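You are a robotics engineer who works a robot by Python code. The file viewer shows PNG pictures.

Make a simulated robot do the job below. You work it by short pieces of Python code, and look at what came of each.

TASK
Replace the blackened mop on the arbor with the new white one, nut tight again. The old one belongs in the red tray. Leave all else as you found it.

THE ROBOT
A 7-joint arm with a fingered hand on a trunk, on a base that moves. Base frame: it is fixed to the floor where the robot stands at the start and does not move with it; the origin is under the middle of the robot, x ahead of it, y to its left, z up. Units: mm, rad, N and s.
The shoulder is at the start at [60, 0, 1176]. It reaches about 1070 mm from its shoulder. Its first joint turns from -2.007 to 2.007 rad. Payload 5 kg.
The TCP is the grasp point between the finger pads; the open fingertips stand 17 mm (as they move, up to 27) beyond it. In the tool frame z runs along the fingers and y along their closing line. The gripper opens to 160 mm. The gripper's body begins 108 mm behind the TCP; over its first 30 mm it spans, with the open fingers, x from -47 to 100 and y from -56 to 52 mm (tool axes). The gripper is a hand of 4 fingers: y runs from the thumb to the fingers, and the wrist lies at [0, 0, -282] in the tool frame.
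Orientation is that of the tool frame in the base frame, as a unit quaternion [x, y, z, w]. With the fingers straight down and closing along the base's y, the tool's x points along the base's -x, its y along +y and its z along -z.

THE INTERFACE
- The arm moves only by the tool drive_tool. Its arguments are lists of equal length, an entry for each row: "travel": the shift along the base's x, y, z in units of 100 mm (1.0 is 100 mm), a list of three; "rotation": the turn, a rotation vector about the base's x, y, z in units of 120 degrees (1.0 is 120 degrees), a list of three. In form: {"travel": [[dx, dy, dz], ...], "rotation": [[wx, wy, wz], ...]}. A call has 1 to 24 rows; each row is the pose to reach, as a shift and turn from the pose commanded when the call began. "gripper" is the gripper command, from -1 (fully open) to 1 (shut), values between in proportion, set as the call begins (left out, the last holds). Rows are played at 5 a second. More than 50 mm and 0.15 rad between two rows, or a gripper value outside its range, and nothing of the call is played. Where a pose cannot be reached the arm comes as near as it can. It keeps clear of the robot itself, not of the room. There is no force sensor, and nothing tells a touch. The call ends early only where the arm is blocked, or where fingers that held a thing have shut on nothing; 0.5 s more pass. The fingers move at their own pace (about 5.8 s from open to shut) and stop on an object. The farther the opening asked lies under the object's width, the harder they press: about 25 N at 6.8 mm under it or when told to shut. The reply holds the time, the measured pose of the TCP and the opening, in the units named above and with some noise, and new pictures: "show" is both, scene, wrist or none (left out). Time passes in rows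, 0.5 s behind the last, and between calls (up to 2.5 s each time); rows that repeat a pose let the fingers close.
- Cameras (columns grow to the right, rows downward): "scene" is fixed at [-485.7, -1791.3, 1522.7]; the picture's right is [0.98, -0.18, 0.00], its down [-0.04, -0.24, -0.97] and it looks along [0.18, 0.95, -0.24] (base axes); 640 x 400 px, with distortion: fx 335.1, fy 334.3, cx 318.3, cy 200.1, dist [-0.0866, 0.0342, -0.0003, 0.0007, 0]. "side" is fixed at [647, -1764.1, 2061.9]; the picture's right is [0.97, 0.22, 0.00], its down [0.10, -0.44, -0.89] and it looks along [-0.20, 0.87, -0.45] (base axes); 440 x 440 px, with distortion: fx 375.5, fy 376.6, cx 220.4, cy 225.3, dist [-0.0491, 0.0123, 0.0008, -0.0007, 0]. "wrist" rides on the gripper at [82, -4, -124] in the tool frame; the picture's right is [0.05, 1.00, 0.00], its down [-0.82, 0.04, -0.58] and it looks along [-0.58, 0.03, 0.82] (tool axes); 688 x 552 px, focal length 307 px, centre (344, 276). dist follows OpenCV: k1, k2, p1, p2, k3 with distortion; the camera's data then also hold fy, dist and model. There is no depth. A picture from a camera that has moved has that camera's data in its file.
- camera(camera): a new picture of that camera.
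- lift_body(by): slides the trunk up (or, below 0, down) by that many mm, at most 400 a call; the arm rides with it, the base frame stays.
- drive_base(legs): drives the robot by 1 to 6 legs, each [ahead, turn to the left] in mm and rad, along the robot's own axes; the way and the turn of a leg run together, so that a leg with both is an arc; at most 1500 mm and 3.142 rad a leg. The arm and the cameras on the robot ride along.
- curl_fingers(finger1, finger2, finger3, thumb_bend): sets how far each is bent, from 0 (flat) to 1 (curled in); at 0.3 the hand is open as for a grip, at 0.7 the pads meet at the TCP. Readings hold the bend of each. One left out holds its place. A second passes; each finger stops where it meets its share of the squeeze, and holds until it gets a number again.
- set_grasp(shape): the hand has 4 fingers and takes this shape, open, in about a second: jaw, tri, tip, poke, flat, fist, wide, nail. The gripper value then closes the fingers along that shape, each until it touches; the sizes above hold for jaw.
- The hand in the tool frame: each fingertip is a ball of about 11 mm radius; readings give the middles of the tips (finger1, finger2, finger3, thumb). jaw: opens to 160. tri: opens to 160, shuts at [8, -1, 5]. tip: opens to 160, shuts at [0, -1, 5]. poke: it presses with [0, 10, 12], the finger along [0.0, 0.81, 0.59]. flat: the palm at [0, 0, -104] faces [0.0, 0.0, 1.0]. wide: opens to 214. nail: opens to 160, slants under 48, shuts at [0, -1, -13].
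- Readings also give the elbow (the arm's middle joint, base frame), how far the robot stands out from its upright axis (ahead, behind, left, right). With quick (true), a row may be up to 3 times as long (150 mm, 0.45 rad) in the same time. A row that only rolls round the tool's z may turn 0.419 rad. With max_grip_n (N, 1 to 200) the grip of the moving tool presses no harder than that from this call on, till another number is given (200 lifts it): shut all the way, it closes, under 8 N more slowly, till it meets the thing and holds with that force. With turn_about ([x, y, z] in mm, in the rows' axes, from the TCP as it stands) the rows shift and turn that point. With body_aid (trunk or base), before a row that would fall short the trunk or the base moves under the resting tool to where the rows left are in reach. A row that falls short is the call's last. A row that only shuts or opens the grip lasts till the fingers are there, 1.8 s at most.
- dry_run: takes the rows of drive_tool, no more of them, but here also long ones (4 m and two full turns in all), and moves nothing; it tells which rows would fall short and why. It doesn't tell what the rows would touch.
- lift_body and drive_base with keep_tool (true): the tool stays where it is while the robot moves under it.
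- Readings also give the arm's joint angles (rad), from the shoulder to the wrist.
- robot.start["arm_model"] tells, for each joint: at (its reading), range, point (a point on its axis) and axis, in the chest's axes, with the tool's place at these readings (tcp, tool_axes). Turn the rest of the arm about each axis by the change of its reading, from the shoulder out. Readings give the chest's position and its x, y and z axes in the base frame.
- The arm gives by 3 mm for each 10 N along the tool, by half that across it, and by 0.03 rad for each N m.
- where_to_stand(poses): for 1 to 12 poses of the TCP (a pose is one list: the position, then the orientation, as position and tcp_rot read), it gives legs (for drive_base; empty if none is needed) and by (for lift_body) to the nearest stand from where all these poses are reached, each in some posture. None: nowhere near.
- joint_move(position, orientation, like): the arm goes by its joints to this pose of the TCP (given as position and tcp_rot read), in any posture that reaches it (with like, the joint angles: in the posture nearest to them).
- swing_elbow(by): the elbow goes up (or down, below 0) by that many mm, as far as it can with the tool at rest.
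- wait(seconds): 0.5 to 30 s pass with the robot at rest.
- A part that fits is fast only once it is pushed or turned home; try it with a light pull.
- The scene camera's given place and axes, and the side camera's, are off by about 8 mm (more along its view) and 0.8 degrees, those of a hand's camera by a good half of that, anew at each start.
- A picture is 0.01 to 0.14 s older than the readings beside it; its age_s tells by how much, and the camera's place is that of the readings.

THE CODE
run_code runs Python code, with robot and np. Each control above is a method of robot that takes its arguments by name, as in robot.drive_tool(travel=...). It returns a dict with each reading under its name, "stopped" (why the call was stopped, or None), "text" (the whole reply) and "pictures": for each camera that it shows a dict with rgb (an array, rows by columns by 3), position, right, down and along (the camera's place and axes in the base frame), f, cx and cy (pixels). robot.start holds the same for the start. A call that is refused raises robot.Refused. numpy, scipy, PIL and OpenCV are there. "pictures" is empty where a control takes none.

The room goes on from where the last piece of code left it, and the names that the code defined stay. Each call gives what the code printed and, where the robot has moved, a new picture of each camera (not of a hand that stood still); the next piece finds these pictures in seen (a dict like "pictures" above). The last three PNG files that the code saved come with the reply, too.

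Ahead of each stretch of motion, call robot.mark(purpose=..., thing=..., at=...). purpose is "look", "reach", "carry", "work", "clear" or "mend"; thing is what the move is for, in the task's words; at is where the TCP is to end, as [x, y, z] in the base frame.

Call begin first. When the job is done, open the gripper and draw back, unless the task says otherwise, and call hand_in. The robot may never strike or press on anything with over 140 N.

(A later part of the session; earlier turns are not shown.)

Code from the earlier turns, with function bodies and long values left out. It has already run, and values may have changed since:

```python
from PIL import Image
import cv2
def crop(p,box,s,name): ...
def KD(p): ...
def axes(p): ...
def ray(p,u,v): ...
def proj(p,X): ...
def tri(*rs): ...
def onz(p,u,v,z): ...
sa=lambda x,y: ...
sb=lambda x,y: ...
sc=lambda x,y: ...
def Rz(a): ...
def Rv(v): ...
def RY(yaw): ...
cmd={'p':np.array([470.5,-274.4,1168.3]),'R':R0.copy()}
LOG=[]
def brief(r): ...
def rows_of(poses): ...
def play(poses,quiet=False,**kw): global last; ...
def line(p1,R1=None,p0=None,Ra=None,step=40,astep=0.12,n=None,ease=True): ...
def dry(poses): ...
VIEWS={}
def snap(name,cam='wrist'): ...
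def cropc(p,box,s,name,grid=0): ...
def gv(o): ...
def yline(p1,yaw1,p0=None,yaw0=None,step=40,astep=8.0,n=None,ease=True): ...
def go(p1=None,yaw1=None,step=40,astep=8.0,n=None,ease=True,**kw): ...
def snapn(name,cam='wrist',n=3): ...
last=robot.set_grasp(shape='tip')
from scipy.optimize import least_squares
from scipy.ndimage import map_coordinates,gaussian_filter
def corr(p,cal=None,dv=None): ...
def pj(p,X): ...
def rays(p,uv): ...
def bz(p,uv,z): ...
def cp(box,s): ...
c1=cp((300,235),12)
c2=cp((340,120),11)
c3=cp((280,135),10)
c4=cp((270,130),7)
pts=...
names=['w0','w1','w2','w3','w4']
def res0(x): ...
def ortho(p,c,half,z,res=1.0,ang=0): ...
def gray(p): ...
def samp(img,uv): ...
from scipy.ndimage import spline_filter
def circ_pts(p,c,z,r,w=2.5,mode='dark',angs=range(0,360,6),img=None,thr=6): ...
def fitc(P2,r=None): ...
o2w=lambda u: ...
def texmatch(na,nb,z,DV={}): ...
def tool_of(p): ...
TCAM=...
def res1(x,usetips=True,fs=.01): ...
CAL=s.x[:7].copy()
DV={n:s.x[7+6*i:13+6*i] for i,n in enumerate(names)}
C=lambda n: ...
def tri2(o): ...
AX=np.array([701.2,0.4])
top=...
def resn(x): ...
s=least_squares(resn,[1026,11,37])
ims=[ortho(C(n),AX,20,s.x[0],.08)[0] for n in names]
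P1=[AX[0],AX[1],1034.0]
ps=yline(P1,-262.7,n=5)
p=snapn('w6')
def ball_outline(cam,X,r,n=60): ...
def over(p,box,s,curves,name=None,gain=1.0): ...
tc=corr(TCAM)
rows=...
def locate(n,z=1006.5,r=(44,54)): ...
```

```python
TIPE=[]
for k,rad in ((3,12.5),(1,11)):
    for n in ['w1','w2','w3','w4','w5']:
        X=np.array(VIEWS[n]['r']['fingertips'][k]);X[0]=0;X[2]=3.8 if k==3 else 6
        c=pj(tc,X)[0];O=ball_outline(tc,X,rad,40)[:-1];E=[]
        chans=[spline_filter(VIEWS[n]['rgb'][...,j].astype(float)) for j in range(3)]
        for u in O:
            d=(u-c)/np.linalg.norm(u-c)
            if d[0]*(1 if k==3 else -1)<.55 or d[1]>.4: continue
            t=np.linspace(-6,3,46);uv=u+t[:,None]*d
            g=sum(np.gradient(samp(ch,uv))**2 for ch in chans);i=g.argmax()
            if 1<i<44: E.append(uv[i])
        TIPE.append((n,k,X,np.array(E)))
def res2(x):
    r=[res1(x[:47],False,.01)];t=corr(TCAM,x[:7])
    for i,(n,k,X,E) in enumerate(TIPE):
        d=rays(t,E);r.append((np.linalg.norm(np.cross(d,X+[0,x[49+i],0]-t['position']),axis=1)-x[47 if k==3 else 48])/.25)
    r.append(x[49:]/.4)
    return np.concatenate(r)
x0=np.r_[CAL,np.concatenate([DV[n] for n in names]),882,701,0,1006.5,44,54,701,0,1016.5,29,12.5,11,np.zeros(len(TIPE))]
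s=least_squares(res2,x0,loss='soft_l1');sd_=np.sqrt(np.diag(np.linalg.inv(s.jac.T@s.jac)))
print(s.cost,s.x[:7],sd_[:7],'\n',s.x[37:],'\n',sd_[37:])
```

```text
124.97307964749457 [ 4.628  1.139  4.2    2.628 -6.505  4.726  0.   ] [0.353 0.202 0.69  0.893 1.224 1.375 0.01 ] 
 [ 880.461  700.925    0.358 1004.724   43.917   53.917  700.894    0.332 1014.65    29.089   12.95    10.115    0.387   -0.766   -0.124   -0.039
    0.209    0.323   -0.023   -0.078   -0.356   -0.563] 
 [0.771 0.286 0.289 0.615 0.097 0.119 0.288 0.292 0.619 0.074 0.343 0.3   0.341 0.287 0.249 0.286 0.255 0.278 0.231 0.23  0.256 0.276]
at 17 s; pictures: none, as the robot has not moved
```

```python
CAL=s.x[:7].copy();DV={n:s.x[7+6*i:13+6*i] for i,n in enumerate(names)};tc=corr(TCAM)
AX=np.array([700.9,0.35]);ZT=880.4;ZM=1004.7;ZF=1014.65
loc=lambda n:locate(n,ZM,(43.92,53.92))
for n in ['w4','w5','w6']: print(n,loc(n),VIEWS[n]['cmdp'])
print(tri2(pts['stud']));print(least_squares(resn,[1024,11,37]).x)
robot.mark(purpose='mend',thing='nut',at=[700.5,0.2,1031.3])
go([700.5,0.2,1033.0],n=2,gripper=gv(25),quiet=True)
go([700.5,0.2,1031.3],n=1)
p=snapn('w7');cropc(p,(260,190,430,330),6,'a.png');print(loc('w7'))
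go(n=1,gripper=1.0)
p=snapn('w8');cropc(p,(260,190,430,330),6,'b.png');print(loc('w8'))
```

```text
w4 [ 703.075   -3.196 1065.552] [ 702.   -3. 1065.]
w5 [ 702.486    1.013 1033.909] [ 701.2    0.4 1034. ]
w6 [ 702.08     0.627 1034.766] [ 701.2    0.4 1034. ]
(array([ 701.067,    0.554, 1030.896]), [0.2, 0.1, 0.1, 0.3])
[1023.313   11.029   37.347]
t 19.6 stopped None pos [700.3, -0.5, 1031.7] cmd [ 700.5    0.2 1031.3] drot(deg) [ 0.01 -0.16 -0.17] open 26.4 
  q [-0.344, 0.733, -0.545, 1.368, 0.009, 1.353, 2.389] bend [0.05, 0.64, 0.05, 0.63] tips [[29.8, 118.4, -10.6], [-0.3, 23.0, 5.8], [-30.3, 118.7, -10.4], [-0.4, -25.2, 4.5]]
[ 701.523    0.232 1032.221]
t 20.7 stopped None pos [700.5, -0.5, 1033.7] cmd [ 700.5    0.2 1031.3] drot(deg) [ 0.11 -0.4  -0.33] open 21.0 
  q [-0.344, 0.731, -0.545, 1.37, 0.012, 1.347, 2.391] bend [0.08, 0.66, 0.07, 0.64] tips [[30.1, 115.5, -8.3], [-0.3, 19.3, 5.7], [-30.3, 118.7, -10.4], [0.1, -23.4, 3.8]]
[ 702.586    0.425 1032.288]
at 21 s; pictures: scene, wrist, side, a.png, b.png
```

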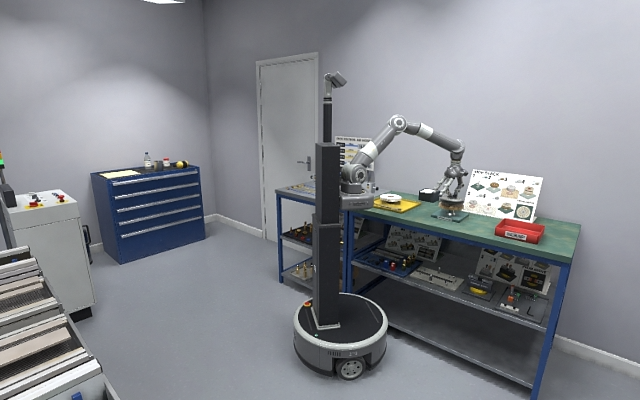

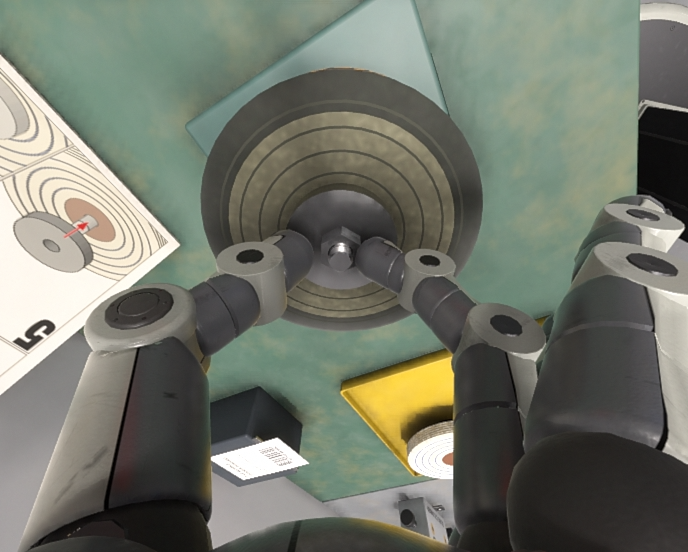

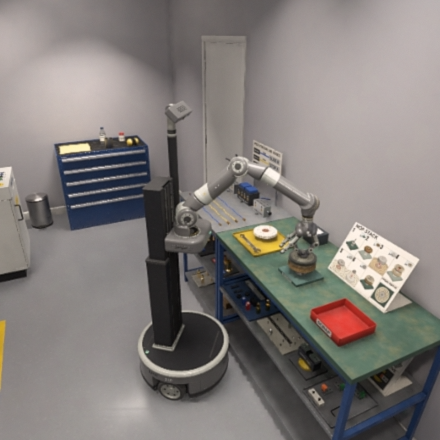

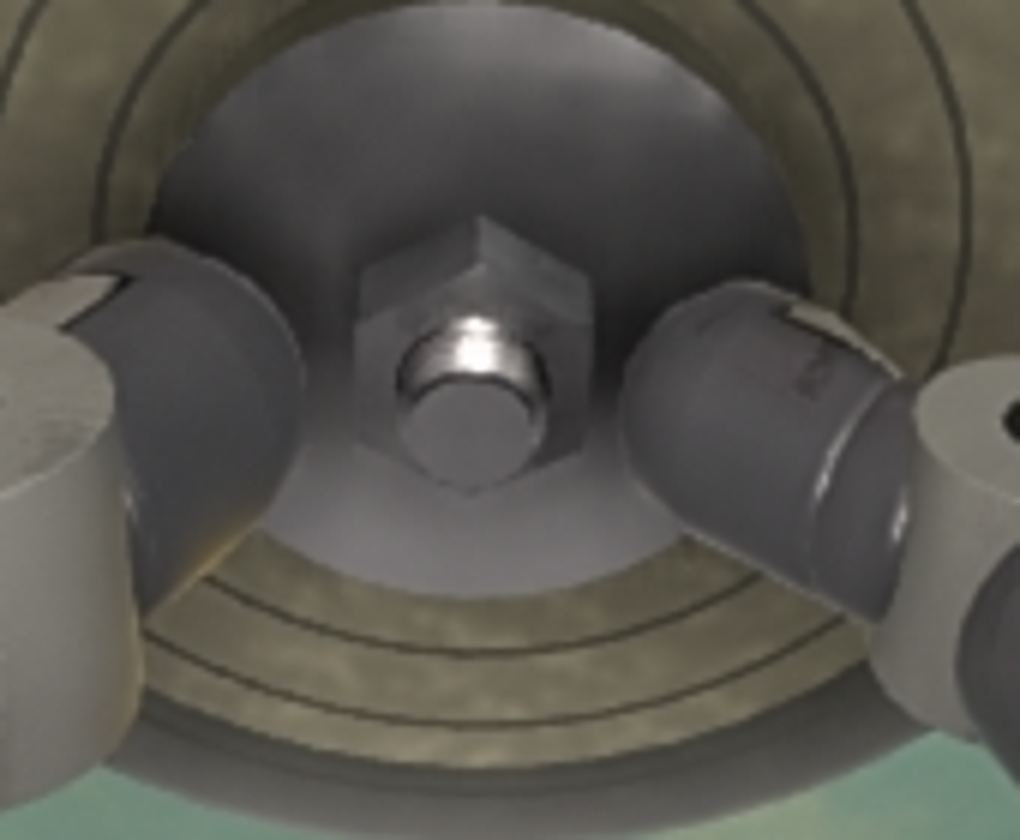

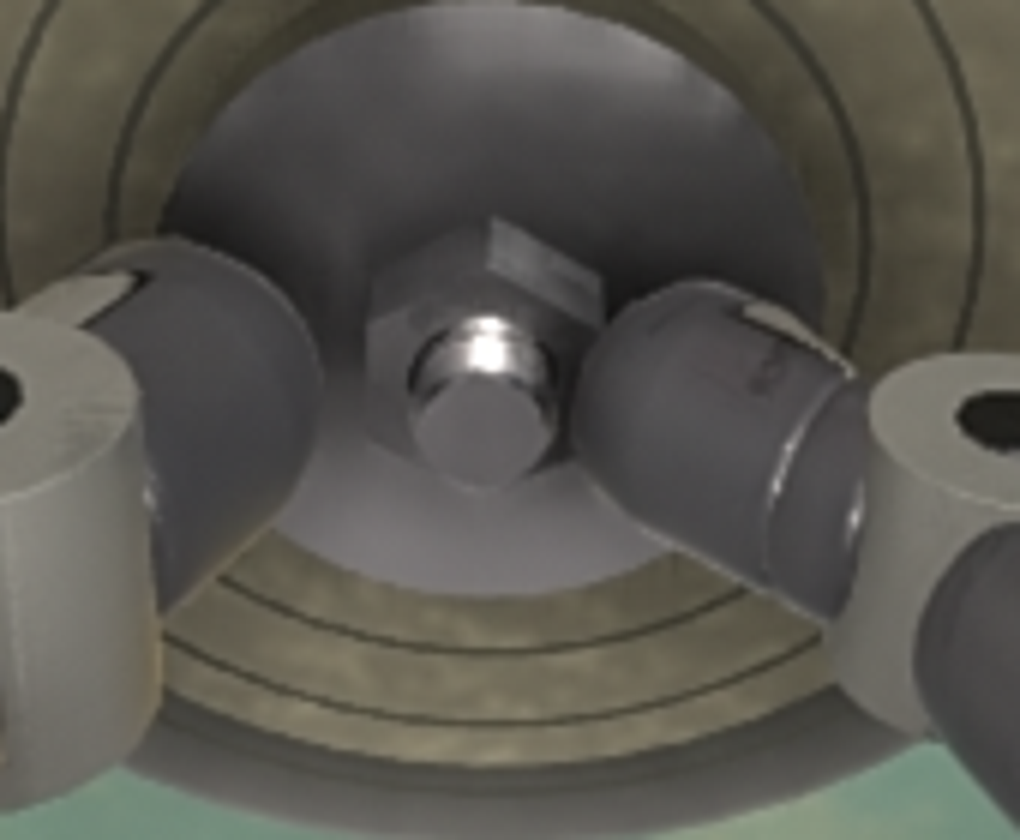

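```python
robot.mark(purpose='work',thing='nut',at=[700.3,0.3,1032.5])
go([700.2,0.3,1032.4],n=2,gripper=1.0)
p=snapn('w9');cropc(p,(260,190,430,330),6,'a.png');print(loc('w9'))
if last['opening']<18.5:
    go(yaw1=-222.7,n=6,ease=False)
    p=snapn('w10');cropc(p,(260,190,430,330),6,'b.png');print(loc('w10'))
```

```text
t 21.7 stopped None pos [699.6, 0.1, 1031.9] cmd [ 700.2    0.3 1032.4] drot(deg) [-0.08 -0.09 -0.33] open 18.9 
  q [-0.346, 0.73, -0.546, 1.372, 0.009, 1.351, 2.389] bend [0.05, 0.67, 0.09, 0.65] tips [[30.2, 119.4, -10.6], [0.0, 17.6, 4.8], [-30.0, 116.8, -8.5], [-0.2, -19.8, 3.3]]
[ 700.879    0.474 1032.1  ]
at 22 s; pictures: scene, wrist, side, a.png
```

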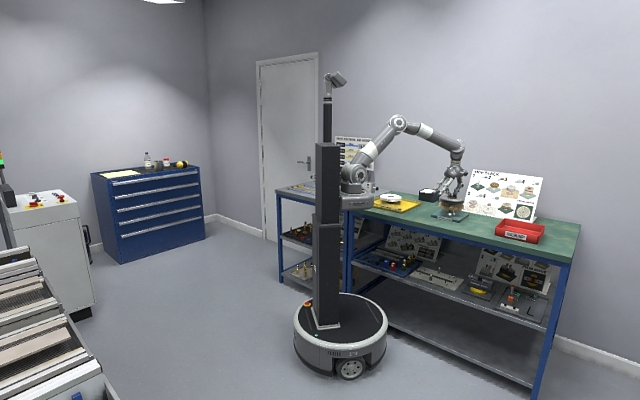

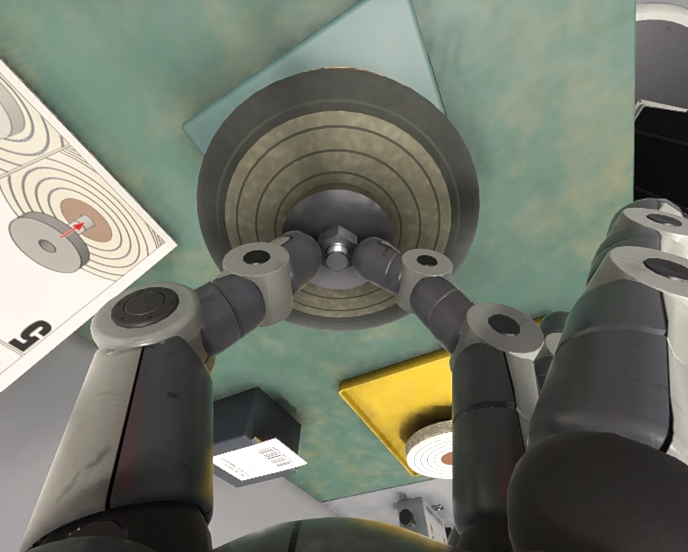

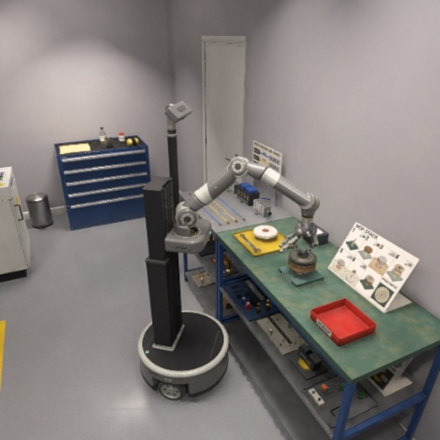

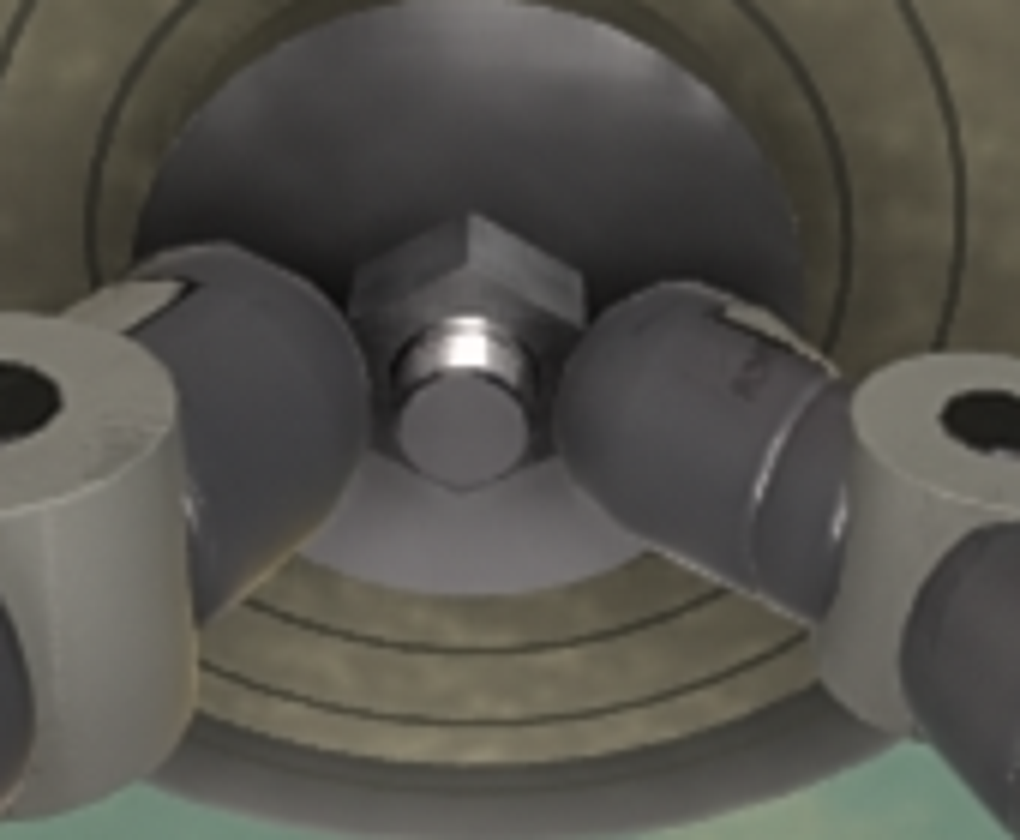

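```python
go(yaw1=-232.7,n=5,ease=False)
p=snapn('w10');cropc(p,(260,190,430,330),6,'b.png');print(loc('w10'))
def nutview(n,z=1023.3,half=20,res=.08,c=None,gain=1.5):
    im=ortho(corr(VIEWS[n]),AX if c is None else c,half,z,res)[0];return np.clip(im*gain,0,255).astype(np.uint8)
Image.fromarray(np.hstack([nutview('w9'),nutview('w10')])).save('a.png')
```

```text
t 23.1 stopped None pos [700.8, 0.6, 1033.1] cmd [ 700.2    0.3 1032.4] drot(deg) [-0.05 -0.1  -0.02] open 18.6 
  q [-0.272, 0.705, -0.424, 1.368, -0.079, 1.335, 1.925] bend [0.05, 0.67, 0.09, 0.66] tips [[30.2, 119.4, -10.6], [-0.1, 17.0, 4.8], [-30.0, 116.8, -8.5], [-0.5, -19.5, 3.4]]
[ 700.682    0.497 1033.51 ]
at 23 s; pictures: scene, wrist, side, b.png, a.png
```

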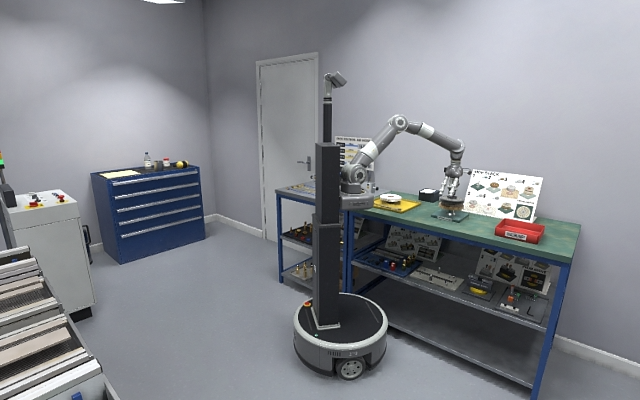

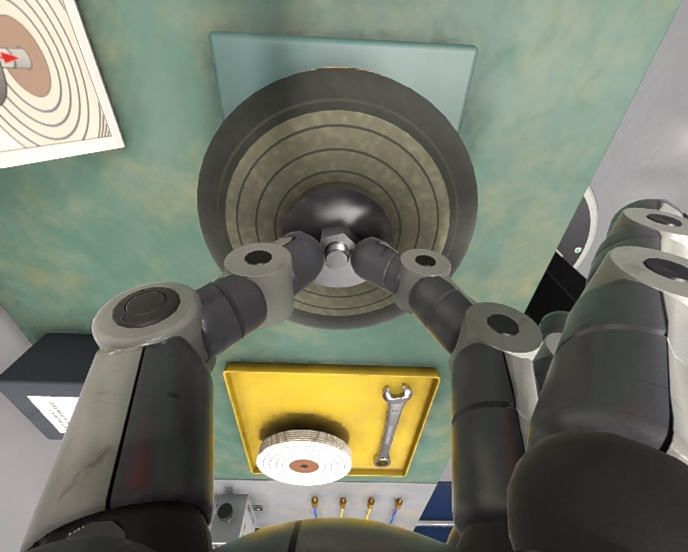

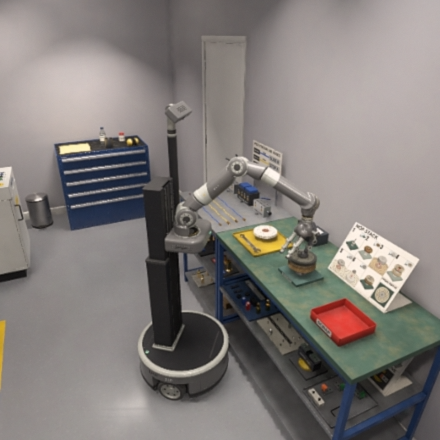

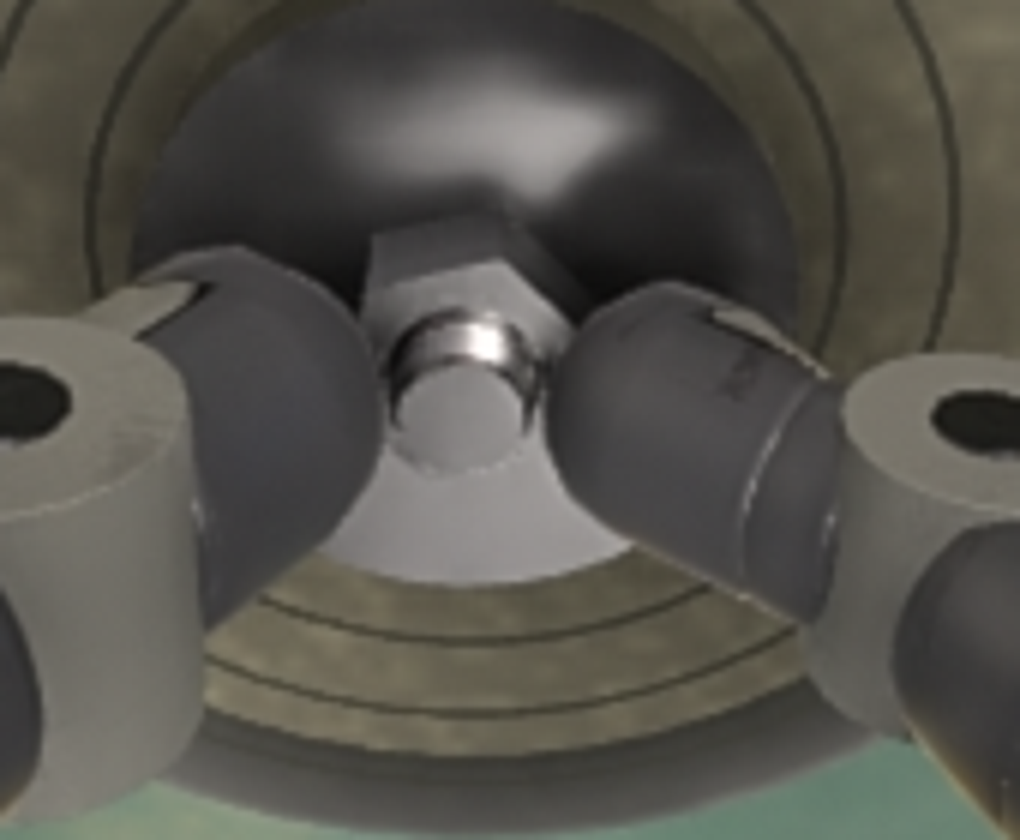

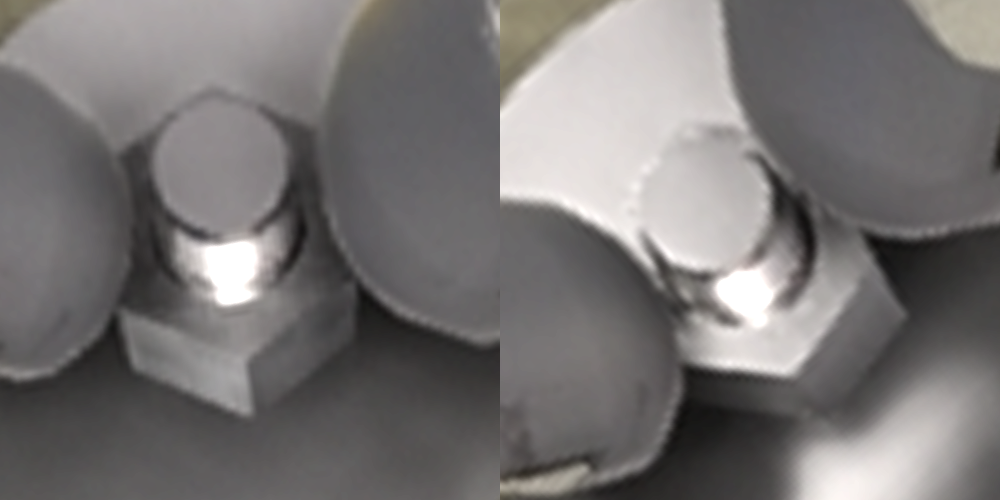

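```python
def polar(n,z=None,c=None,r0=35,r1=58):
    p=corr(VIEWS[n]);z=ZM if z is None else z
    c=fitc(bz(p,circ_pts(p,AX,z,43.9,w=3.5),z))[0][:2] if c is None else c
    a=np.radians(np.arange(0,360,.5));rr=np.arange(r0,r1,.5)
    Q=np.array([[c[0]+r*np.cos(t),c[1]+r*np.sin(t),z] for r in rr for t in a]);uv=pj(p,Q)
    f=p['rgb'].astype(float);g=np.log(samp(f.mean(2),uv)).reshape(len(rr),-1);m=((samp(f[...,0],uv)-samp(f[...,2],uv))>14).reshape(len(rr),-1)
    m=gaussian_filter(m*1.,(0,6),mode='wrap')>.97
    return np.clip(g-gaussian_filter(g,(0,8),mode='wrap'),-.08,.08)*m
def moprot(a,b):
    A,B=polar(a),polar(b);c=np.fft.irfft((np.fft.rfft(B)*np.conj(np.fft.rfft(A))).sum(0));return c.argmax()*.5,c.max()/np.sqrt((A*A).sum()*(B*B).sum())
print(moprot('w9','w10'))
go([700.4,0.3,1032.0],yaw1=-172.7,n=6,ease=False)
p=snapn('w11');cropc(p,(260,190,430,330),6,'b.png');print(loc('w11'),moprot('w9','w11'))
Image.fromarray(np.hstack([nutview('w10'),nutview('w11')])).save('a.png')
```

```text
(np.float64(0.0), np.float64(0.5071498848763006))
t 24.7 stopped None pos [700.5, 0.3, 1033.8] cmd [ 700.4    0.3 1032. ] drot(deg) [-0.11 -0.01 -0.08] open 18.7 
  q [-0.126, 0.675, -0.192, 1.367, -0.236, 1.307, 0.995] bend [0.05, 0.68, 0.09, 0.66] tips [[29.2, 119.7, -10.3], [0.0, 15.7, 4.2], [-30.0, 116.8, -8.5], [-0.5, -19.5, 3.4]]
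[ 701.235    0.126 1033.66 ] (np.float64(0.0), np.float64(0.43120968356046))
at 25 s; pictures: scene, wrist, side, b.png, a.png
```

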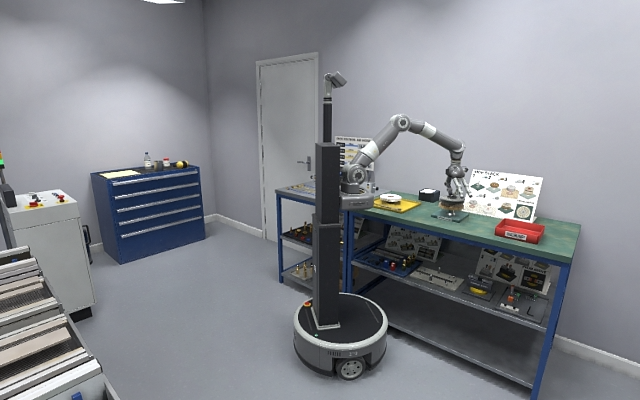

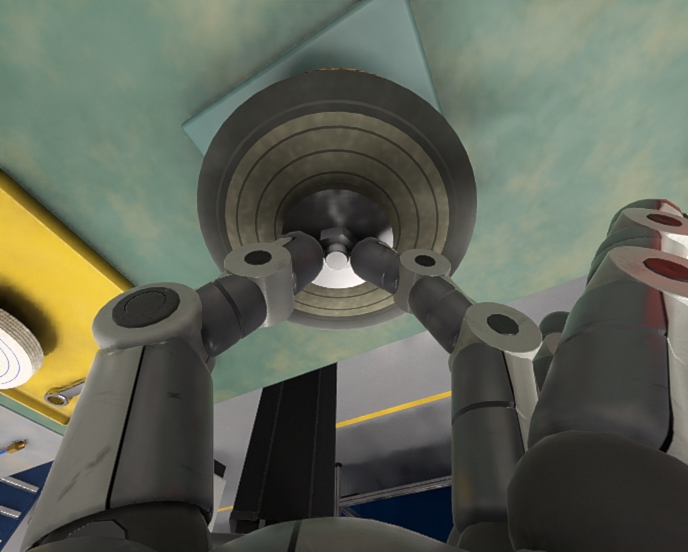

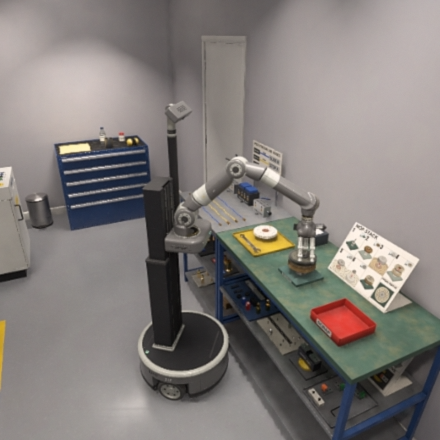

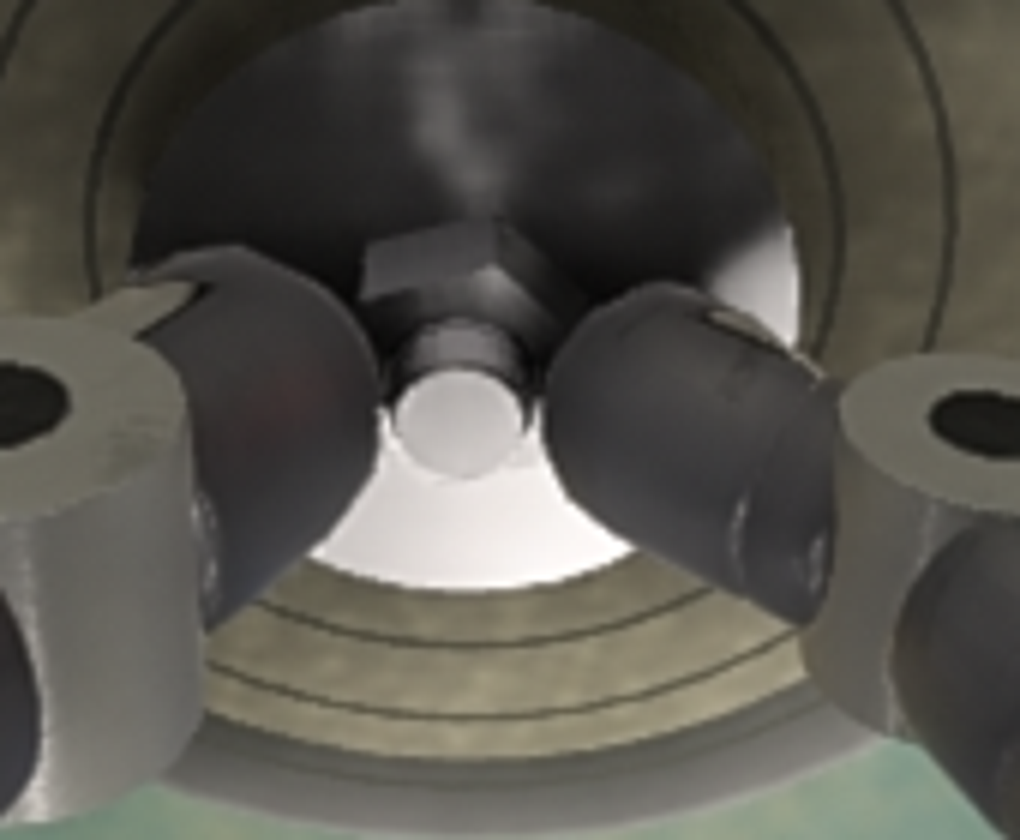

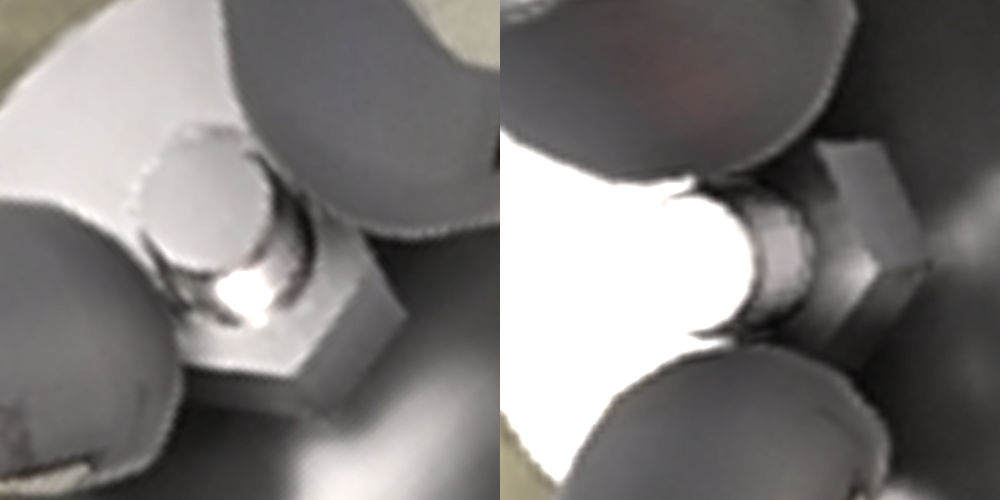

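```python
go([700.5,0.3,1032.6],yaw1=-82.7,n=6,ease=False)
p=snapn('w12');cropc(p,(260,190,430,330),6,'b.png');print(loc('w12'),moprot('w9','w12'))
Image.fromarray(np.hstack([nutview('w11'),nutview('w12')])).save('a.png')
```

```text
t 26.3 stopped None pos [702.3, 1.0, 1034.7] cmd [ 700.5    0.3 1032.6] drot(deg) [0.08 0.09 0.24] open 18.4 
  q [0.106, 0.677, 0.164, 1.354, -0.483, 1.323, -0.431] bend [0.05, 0.68, 0.09, 0.65] tips [[29.2, 119.7, -10.3], [0.0, 15.7, 4.2], [-30.0, 116.8, -8.5], [0.2, -19.8, 2.9]]
[ 702.205    0.656 1034.261] (np.float64(0.0), np.float64(0.3917044483830516))
at 26 s; pictures: scene, wrist, side, b.png, a.png
```

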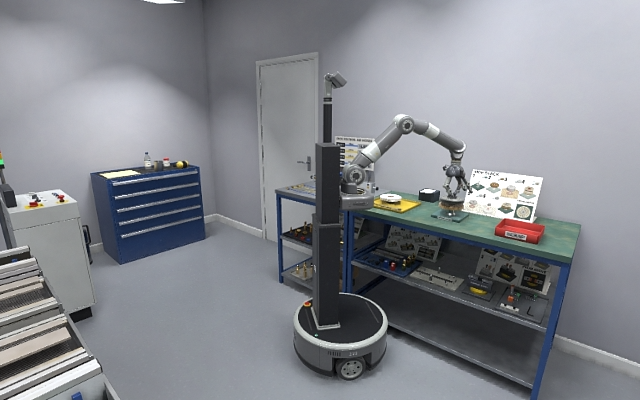

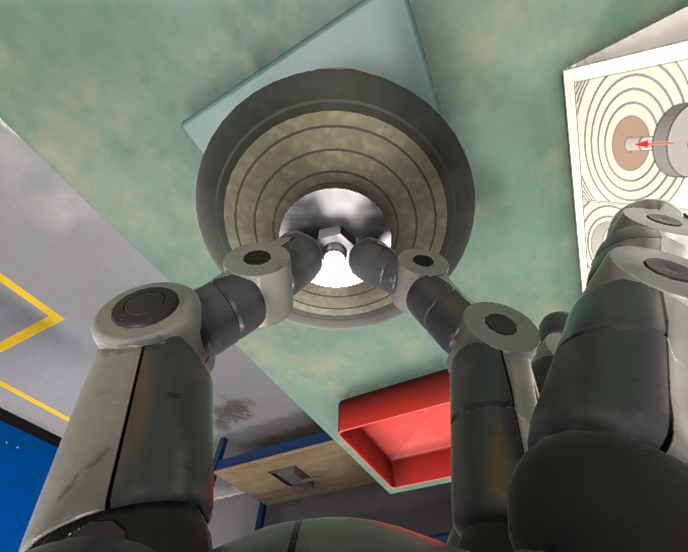

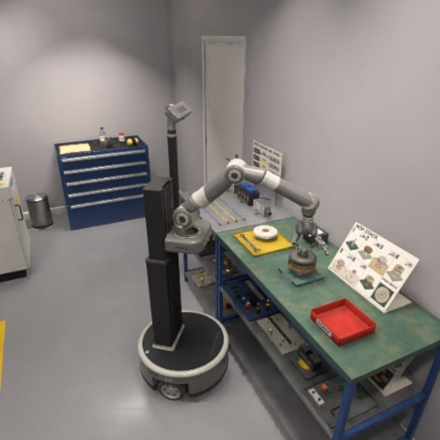

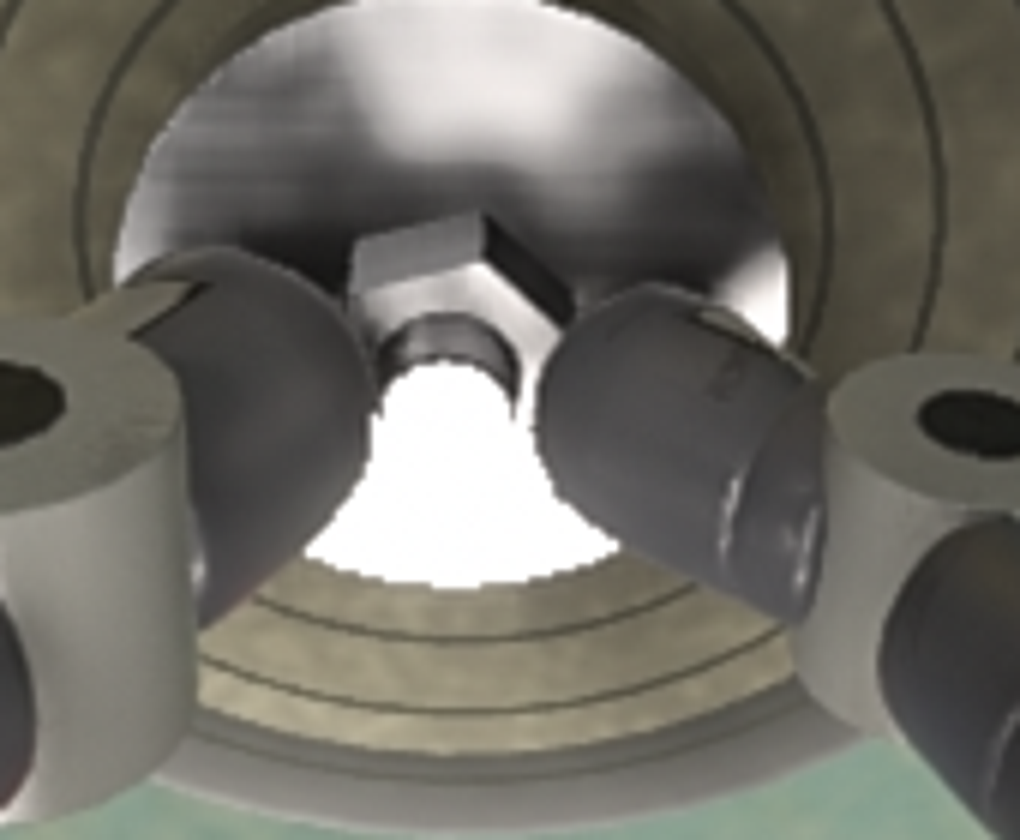

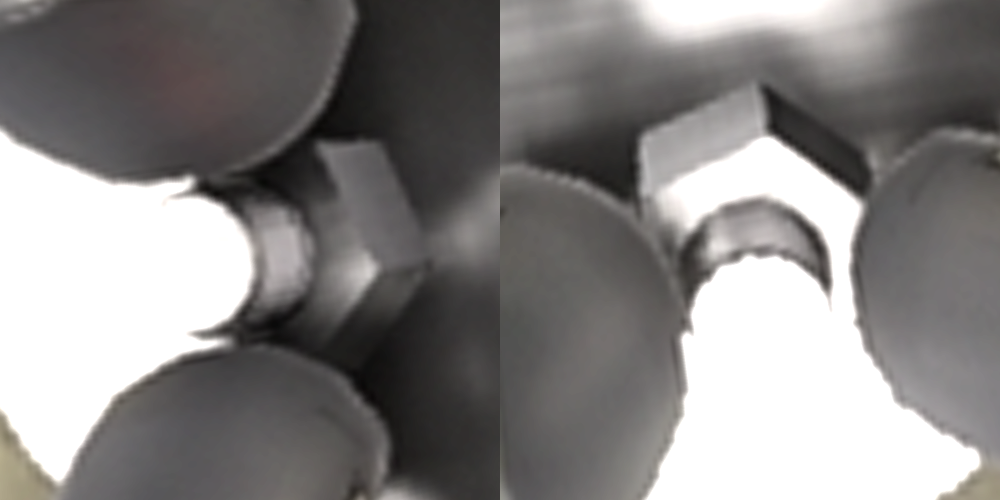

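```python
go([700.5,0.3,1033.5],yaw1=64,n=8,ease=False)
p=snapn('w13');cropc(p,(260,190,430,330),6,'b.png');print(loc('w13'),last["joints allow a turn about the tool's z of"])
def camloc(n,z=None,r=(43.92,53.92)):
    z=ZM if z is None else z
    p=corr(VIEWS[n]);o=[]
    for r0 in r:
        uv=circ_pts(p,AX,z,r0,w=3.5);x,f=fitc(bz(p,uv,z));o.append(np.r_[x,r0])
    o=np.mean(o,0);k=o[3]/o[2];c=p['position']+(np.r_[o[:2],z]-p['position'])*k
    p['position']=p['position']+np.r_[AX,z]-c;return p
def circle3(c,z,r,n=60):
    t=np.linspace(0,2*np.pi,n);return np.c_[c[0]+r*np.cos(t),c[1]+r*np.sin(t),np.full(n,z)]
def hex3(c,z,ang,r=11.0):
    V=[np.array([c[0]+r*np.cos(np.radians(ang+60*k)),c[1]+r*np.sin(np.radians(ang+60*k)),z]) for k in range(7)]
    return np.vstack([np.linspace(V[k],V[k+1],12) for k in range(6)])
def nutover(n,dz,ang,name=None):
    p=camloc(n);u=pj(p,[*AX,1023.3+dz])[0].round().astype(int)
    return over(p,(u[0]-35,u[1]-35,u[0]+35,u[1]+35),9,[pj(p,hex3(AX,1023.3+dz,ang)),pj(p,hex3(AX,ZF+dz,ang)),pj(p,circle3(AX,1030.9,5.2,30))],name,1.3)
Image.fromarray(np.vstack([np.hstack([nutover('w7',0,37.3),nutover('w10',0,53)]),np.hstack([nutover('w12',.8,84),nutover('w13',1.5,51)])])).save('a.png')
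```

```text
t 28.5 stopped None pos [699.1, 0.2, 1035.1] cmd [ 700.5    0.3 1033.5] drot(deg) [ 0.18 -0.29  0.42] open 17.8 
  q [0.386, 0.744, 0.614, 1.367, -0.824, 1.375, -2.812] bend [0.05, 0.68, 0.09, 0.66] tips [[29.2, 119.7, -10.3], [0.0, 15.7, 4.2], [-30.0, 116.8, -8.5], [0.2, -19.4, 2.8]]
[ 700.826    0.615 1035.054] [6.283, -0.175]
at 28 s; pictures: scene, wrist, side, b.png, a.png
```

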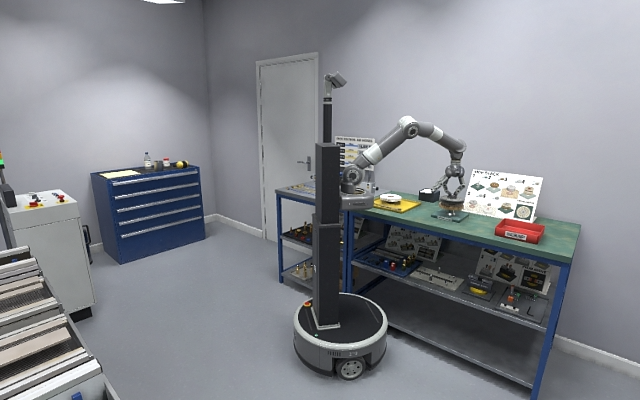

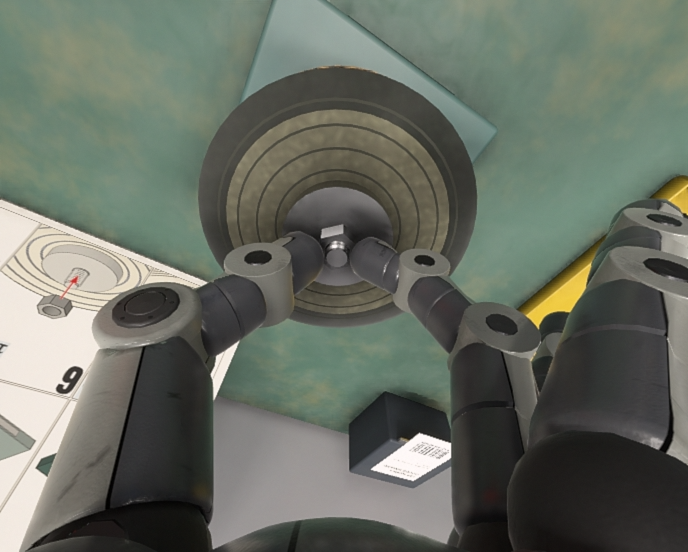

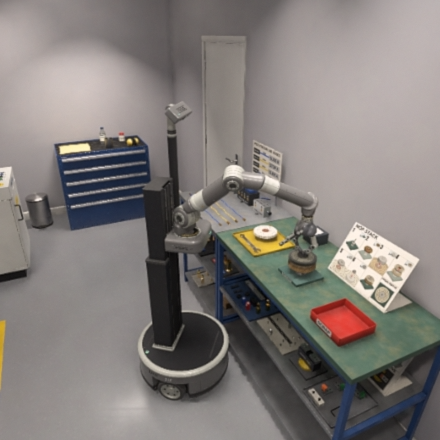

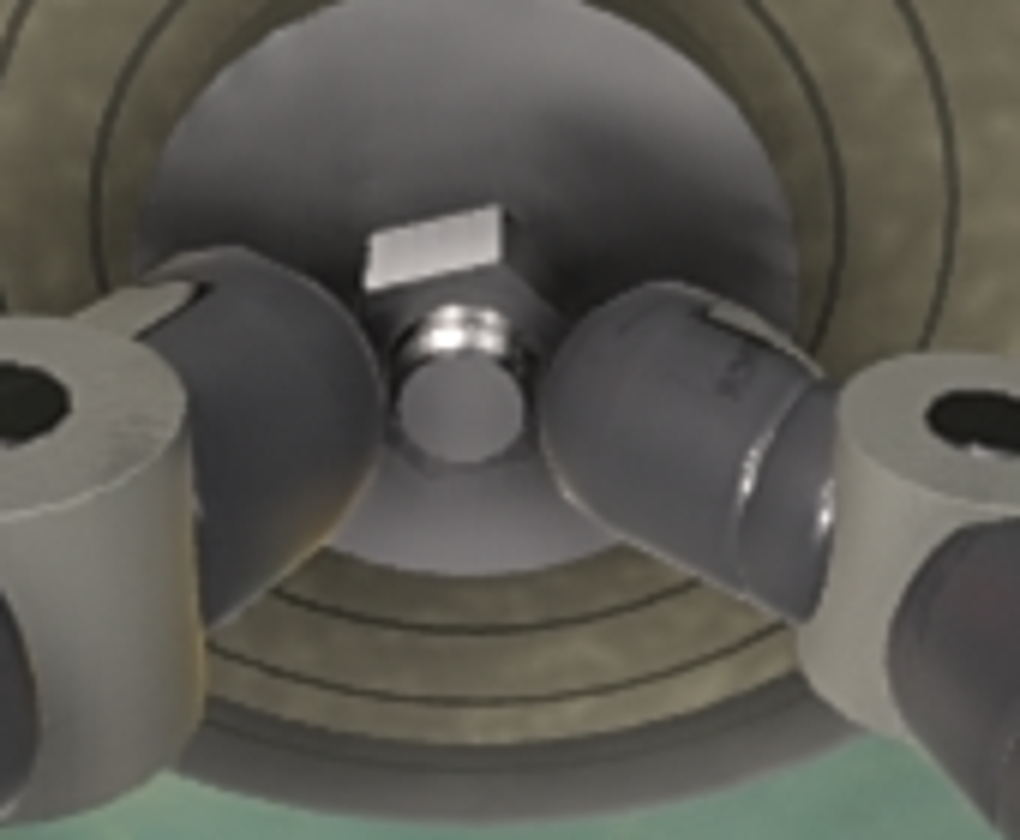

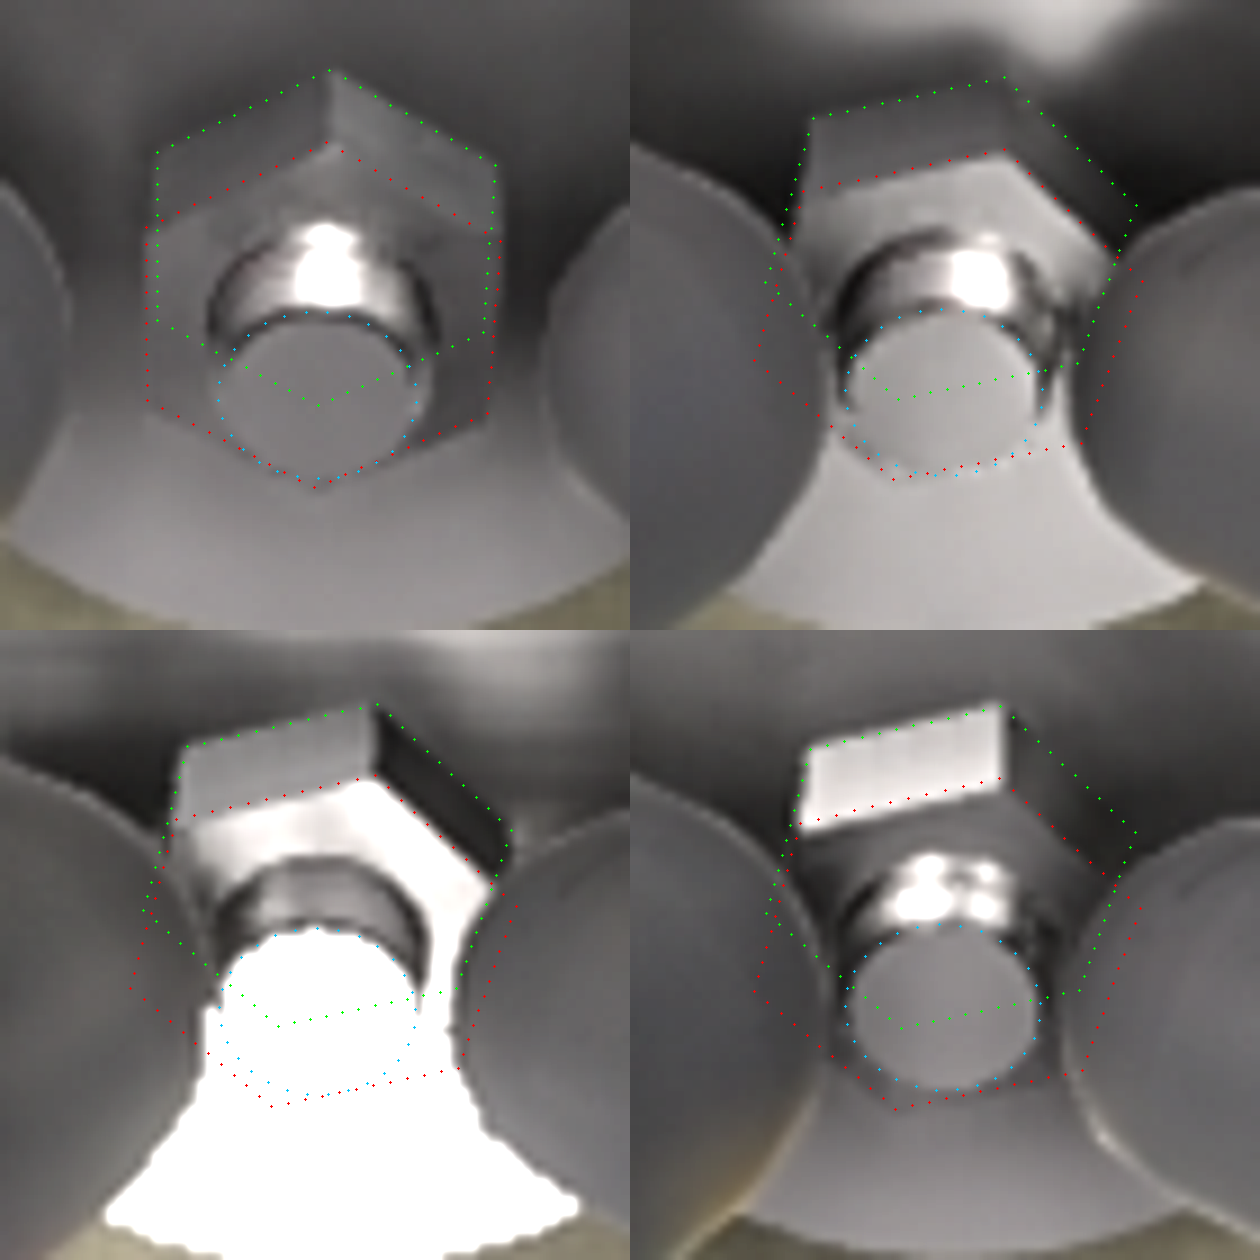

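```python
def yplay(rows,quiet=False,**kw):
    # rows: list of (pos,yaw), tool upright
    global last
    tr=[((np.array(p,float)-cmd['p'])/100).tolist() for p,y in rows];ro=[[0,0,(y-cmd['yaw'])/120] for p,y in rows]
    r=robot.drive_tool(travel=tr,rotation=ro,**kw)
    cmd['p']=np.array(rows[-1][0],float);cmd['yaw']=rows[-1][1];cmd['R']=RY(cmd['yaw']);last=r;LOG.append(r)
    if not quiet or r['stopped']: brief(r)
    if r['stopped']: print(r['text'])
    return r
def roll(z1,yaw1,n=None,hold=1,xy=None):
    p0=cmd['p'].copy();y0=cmd['yaw'];p1=np.r_[p0[:2] if xy is None else xy,z1]
    if n is None: n=int(np.ceil(abs(yaw1-y0)/23))+1
    w=np.ones(n);w[0]=w[-1]=.5;s=np.cumsum(w)/w.sum()
    return [(p0,y0)]*hold+[(p0+(p1-p0)*t,y0+(yaw1-y0)*t) for t in s]
robot.mark(purpose='work',thing='nut',at=[700.6,0.3,1034.5])
yplay(roll(1032.8,51-360,xy=[700.6,0.3]),gripper=gv(29))
snapn('w14');print(loc('w14'),last["joints allow a turn about the tool's z of"])
Image.fromarray(nutover('w14',1.5,51)).save('a.png')
```

```text
t 33.4 stopped None pos [699.7, -1.1, 1033.3] cmd [ 700.6    0.3 1032.8] drot(deg) [-0.15  0.05 -0.18] open 28.6 
  q [-0.517, 0.838, -0.864, 1.363, 0.218, 1.459, 3.012] bend [0.05, 0.63, 0.02, 0.63] tips [[30.5, 120.5, -10.1], [0.1, 25.0, 6.7], [-30.3, 122.8, -13.2], [0.1, -27.4, 4.5]]
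[ 701.389    0.268 1032.802] [1.047, -6.283]
at 33 s; pictures: scene, wrist, side, a.png
```

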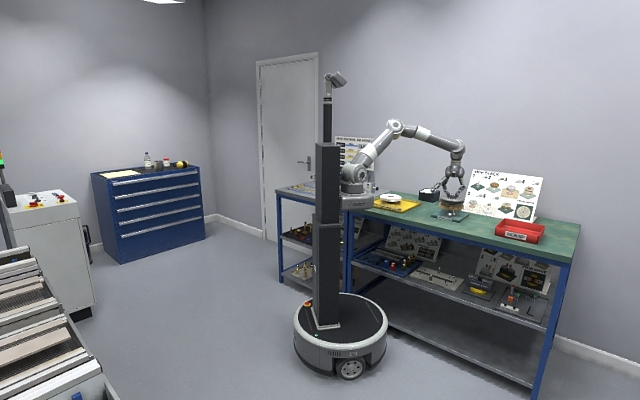

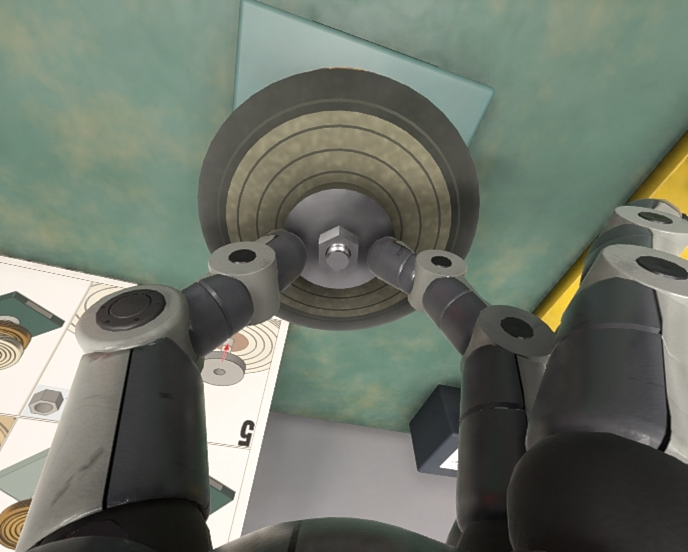

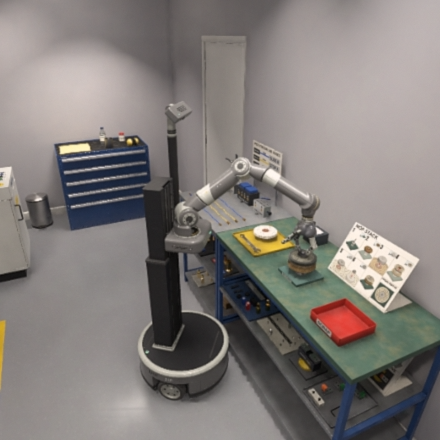

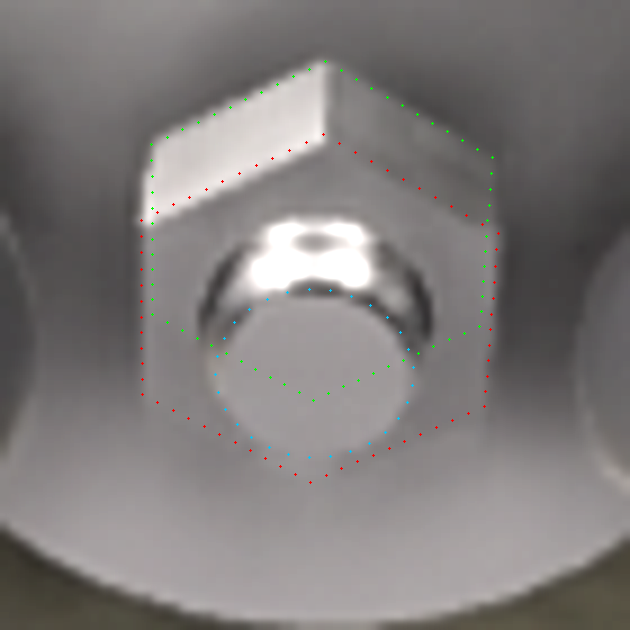

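```python
yplay(roll(1035.8,51,hold=2),gripper=1.0)
snapn('w15');print(loc('w15'),last["joints allow a turn about the tool's z of"])
Image.fromarray(nutover('w15',3.25,51)).save('a.png')
```

```text
t 38.4 stopped None pos [699.8, 0.6, 1041.2] cmd [ 700.6    0.3 1035.8] drot(deg) [ 0.05 -0.1  -0.18] open 10.1 
  q [0.314, 0.714, 0.499, 1.358, -0.738, 1.367, -2.621] bend [0.27, 0.7, 0.26, 0.69] tips [[30.2, 93.7, 4.3], [-0.2, 10.3, 4.8], [-30.0, 95.3, 5.0], [0.2, -10.0, 0.2]]
[ 700.817    1.306 1040.775] [6.283, -0.524]
at 38 s; pictures: scene, wrist, side, a.png
```

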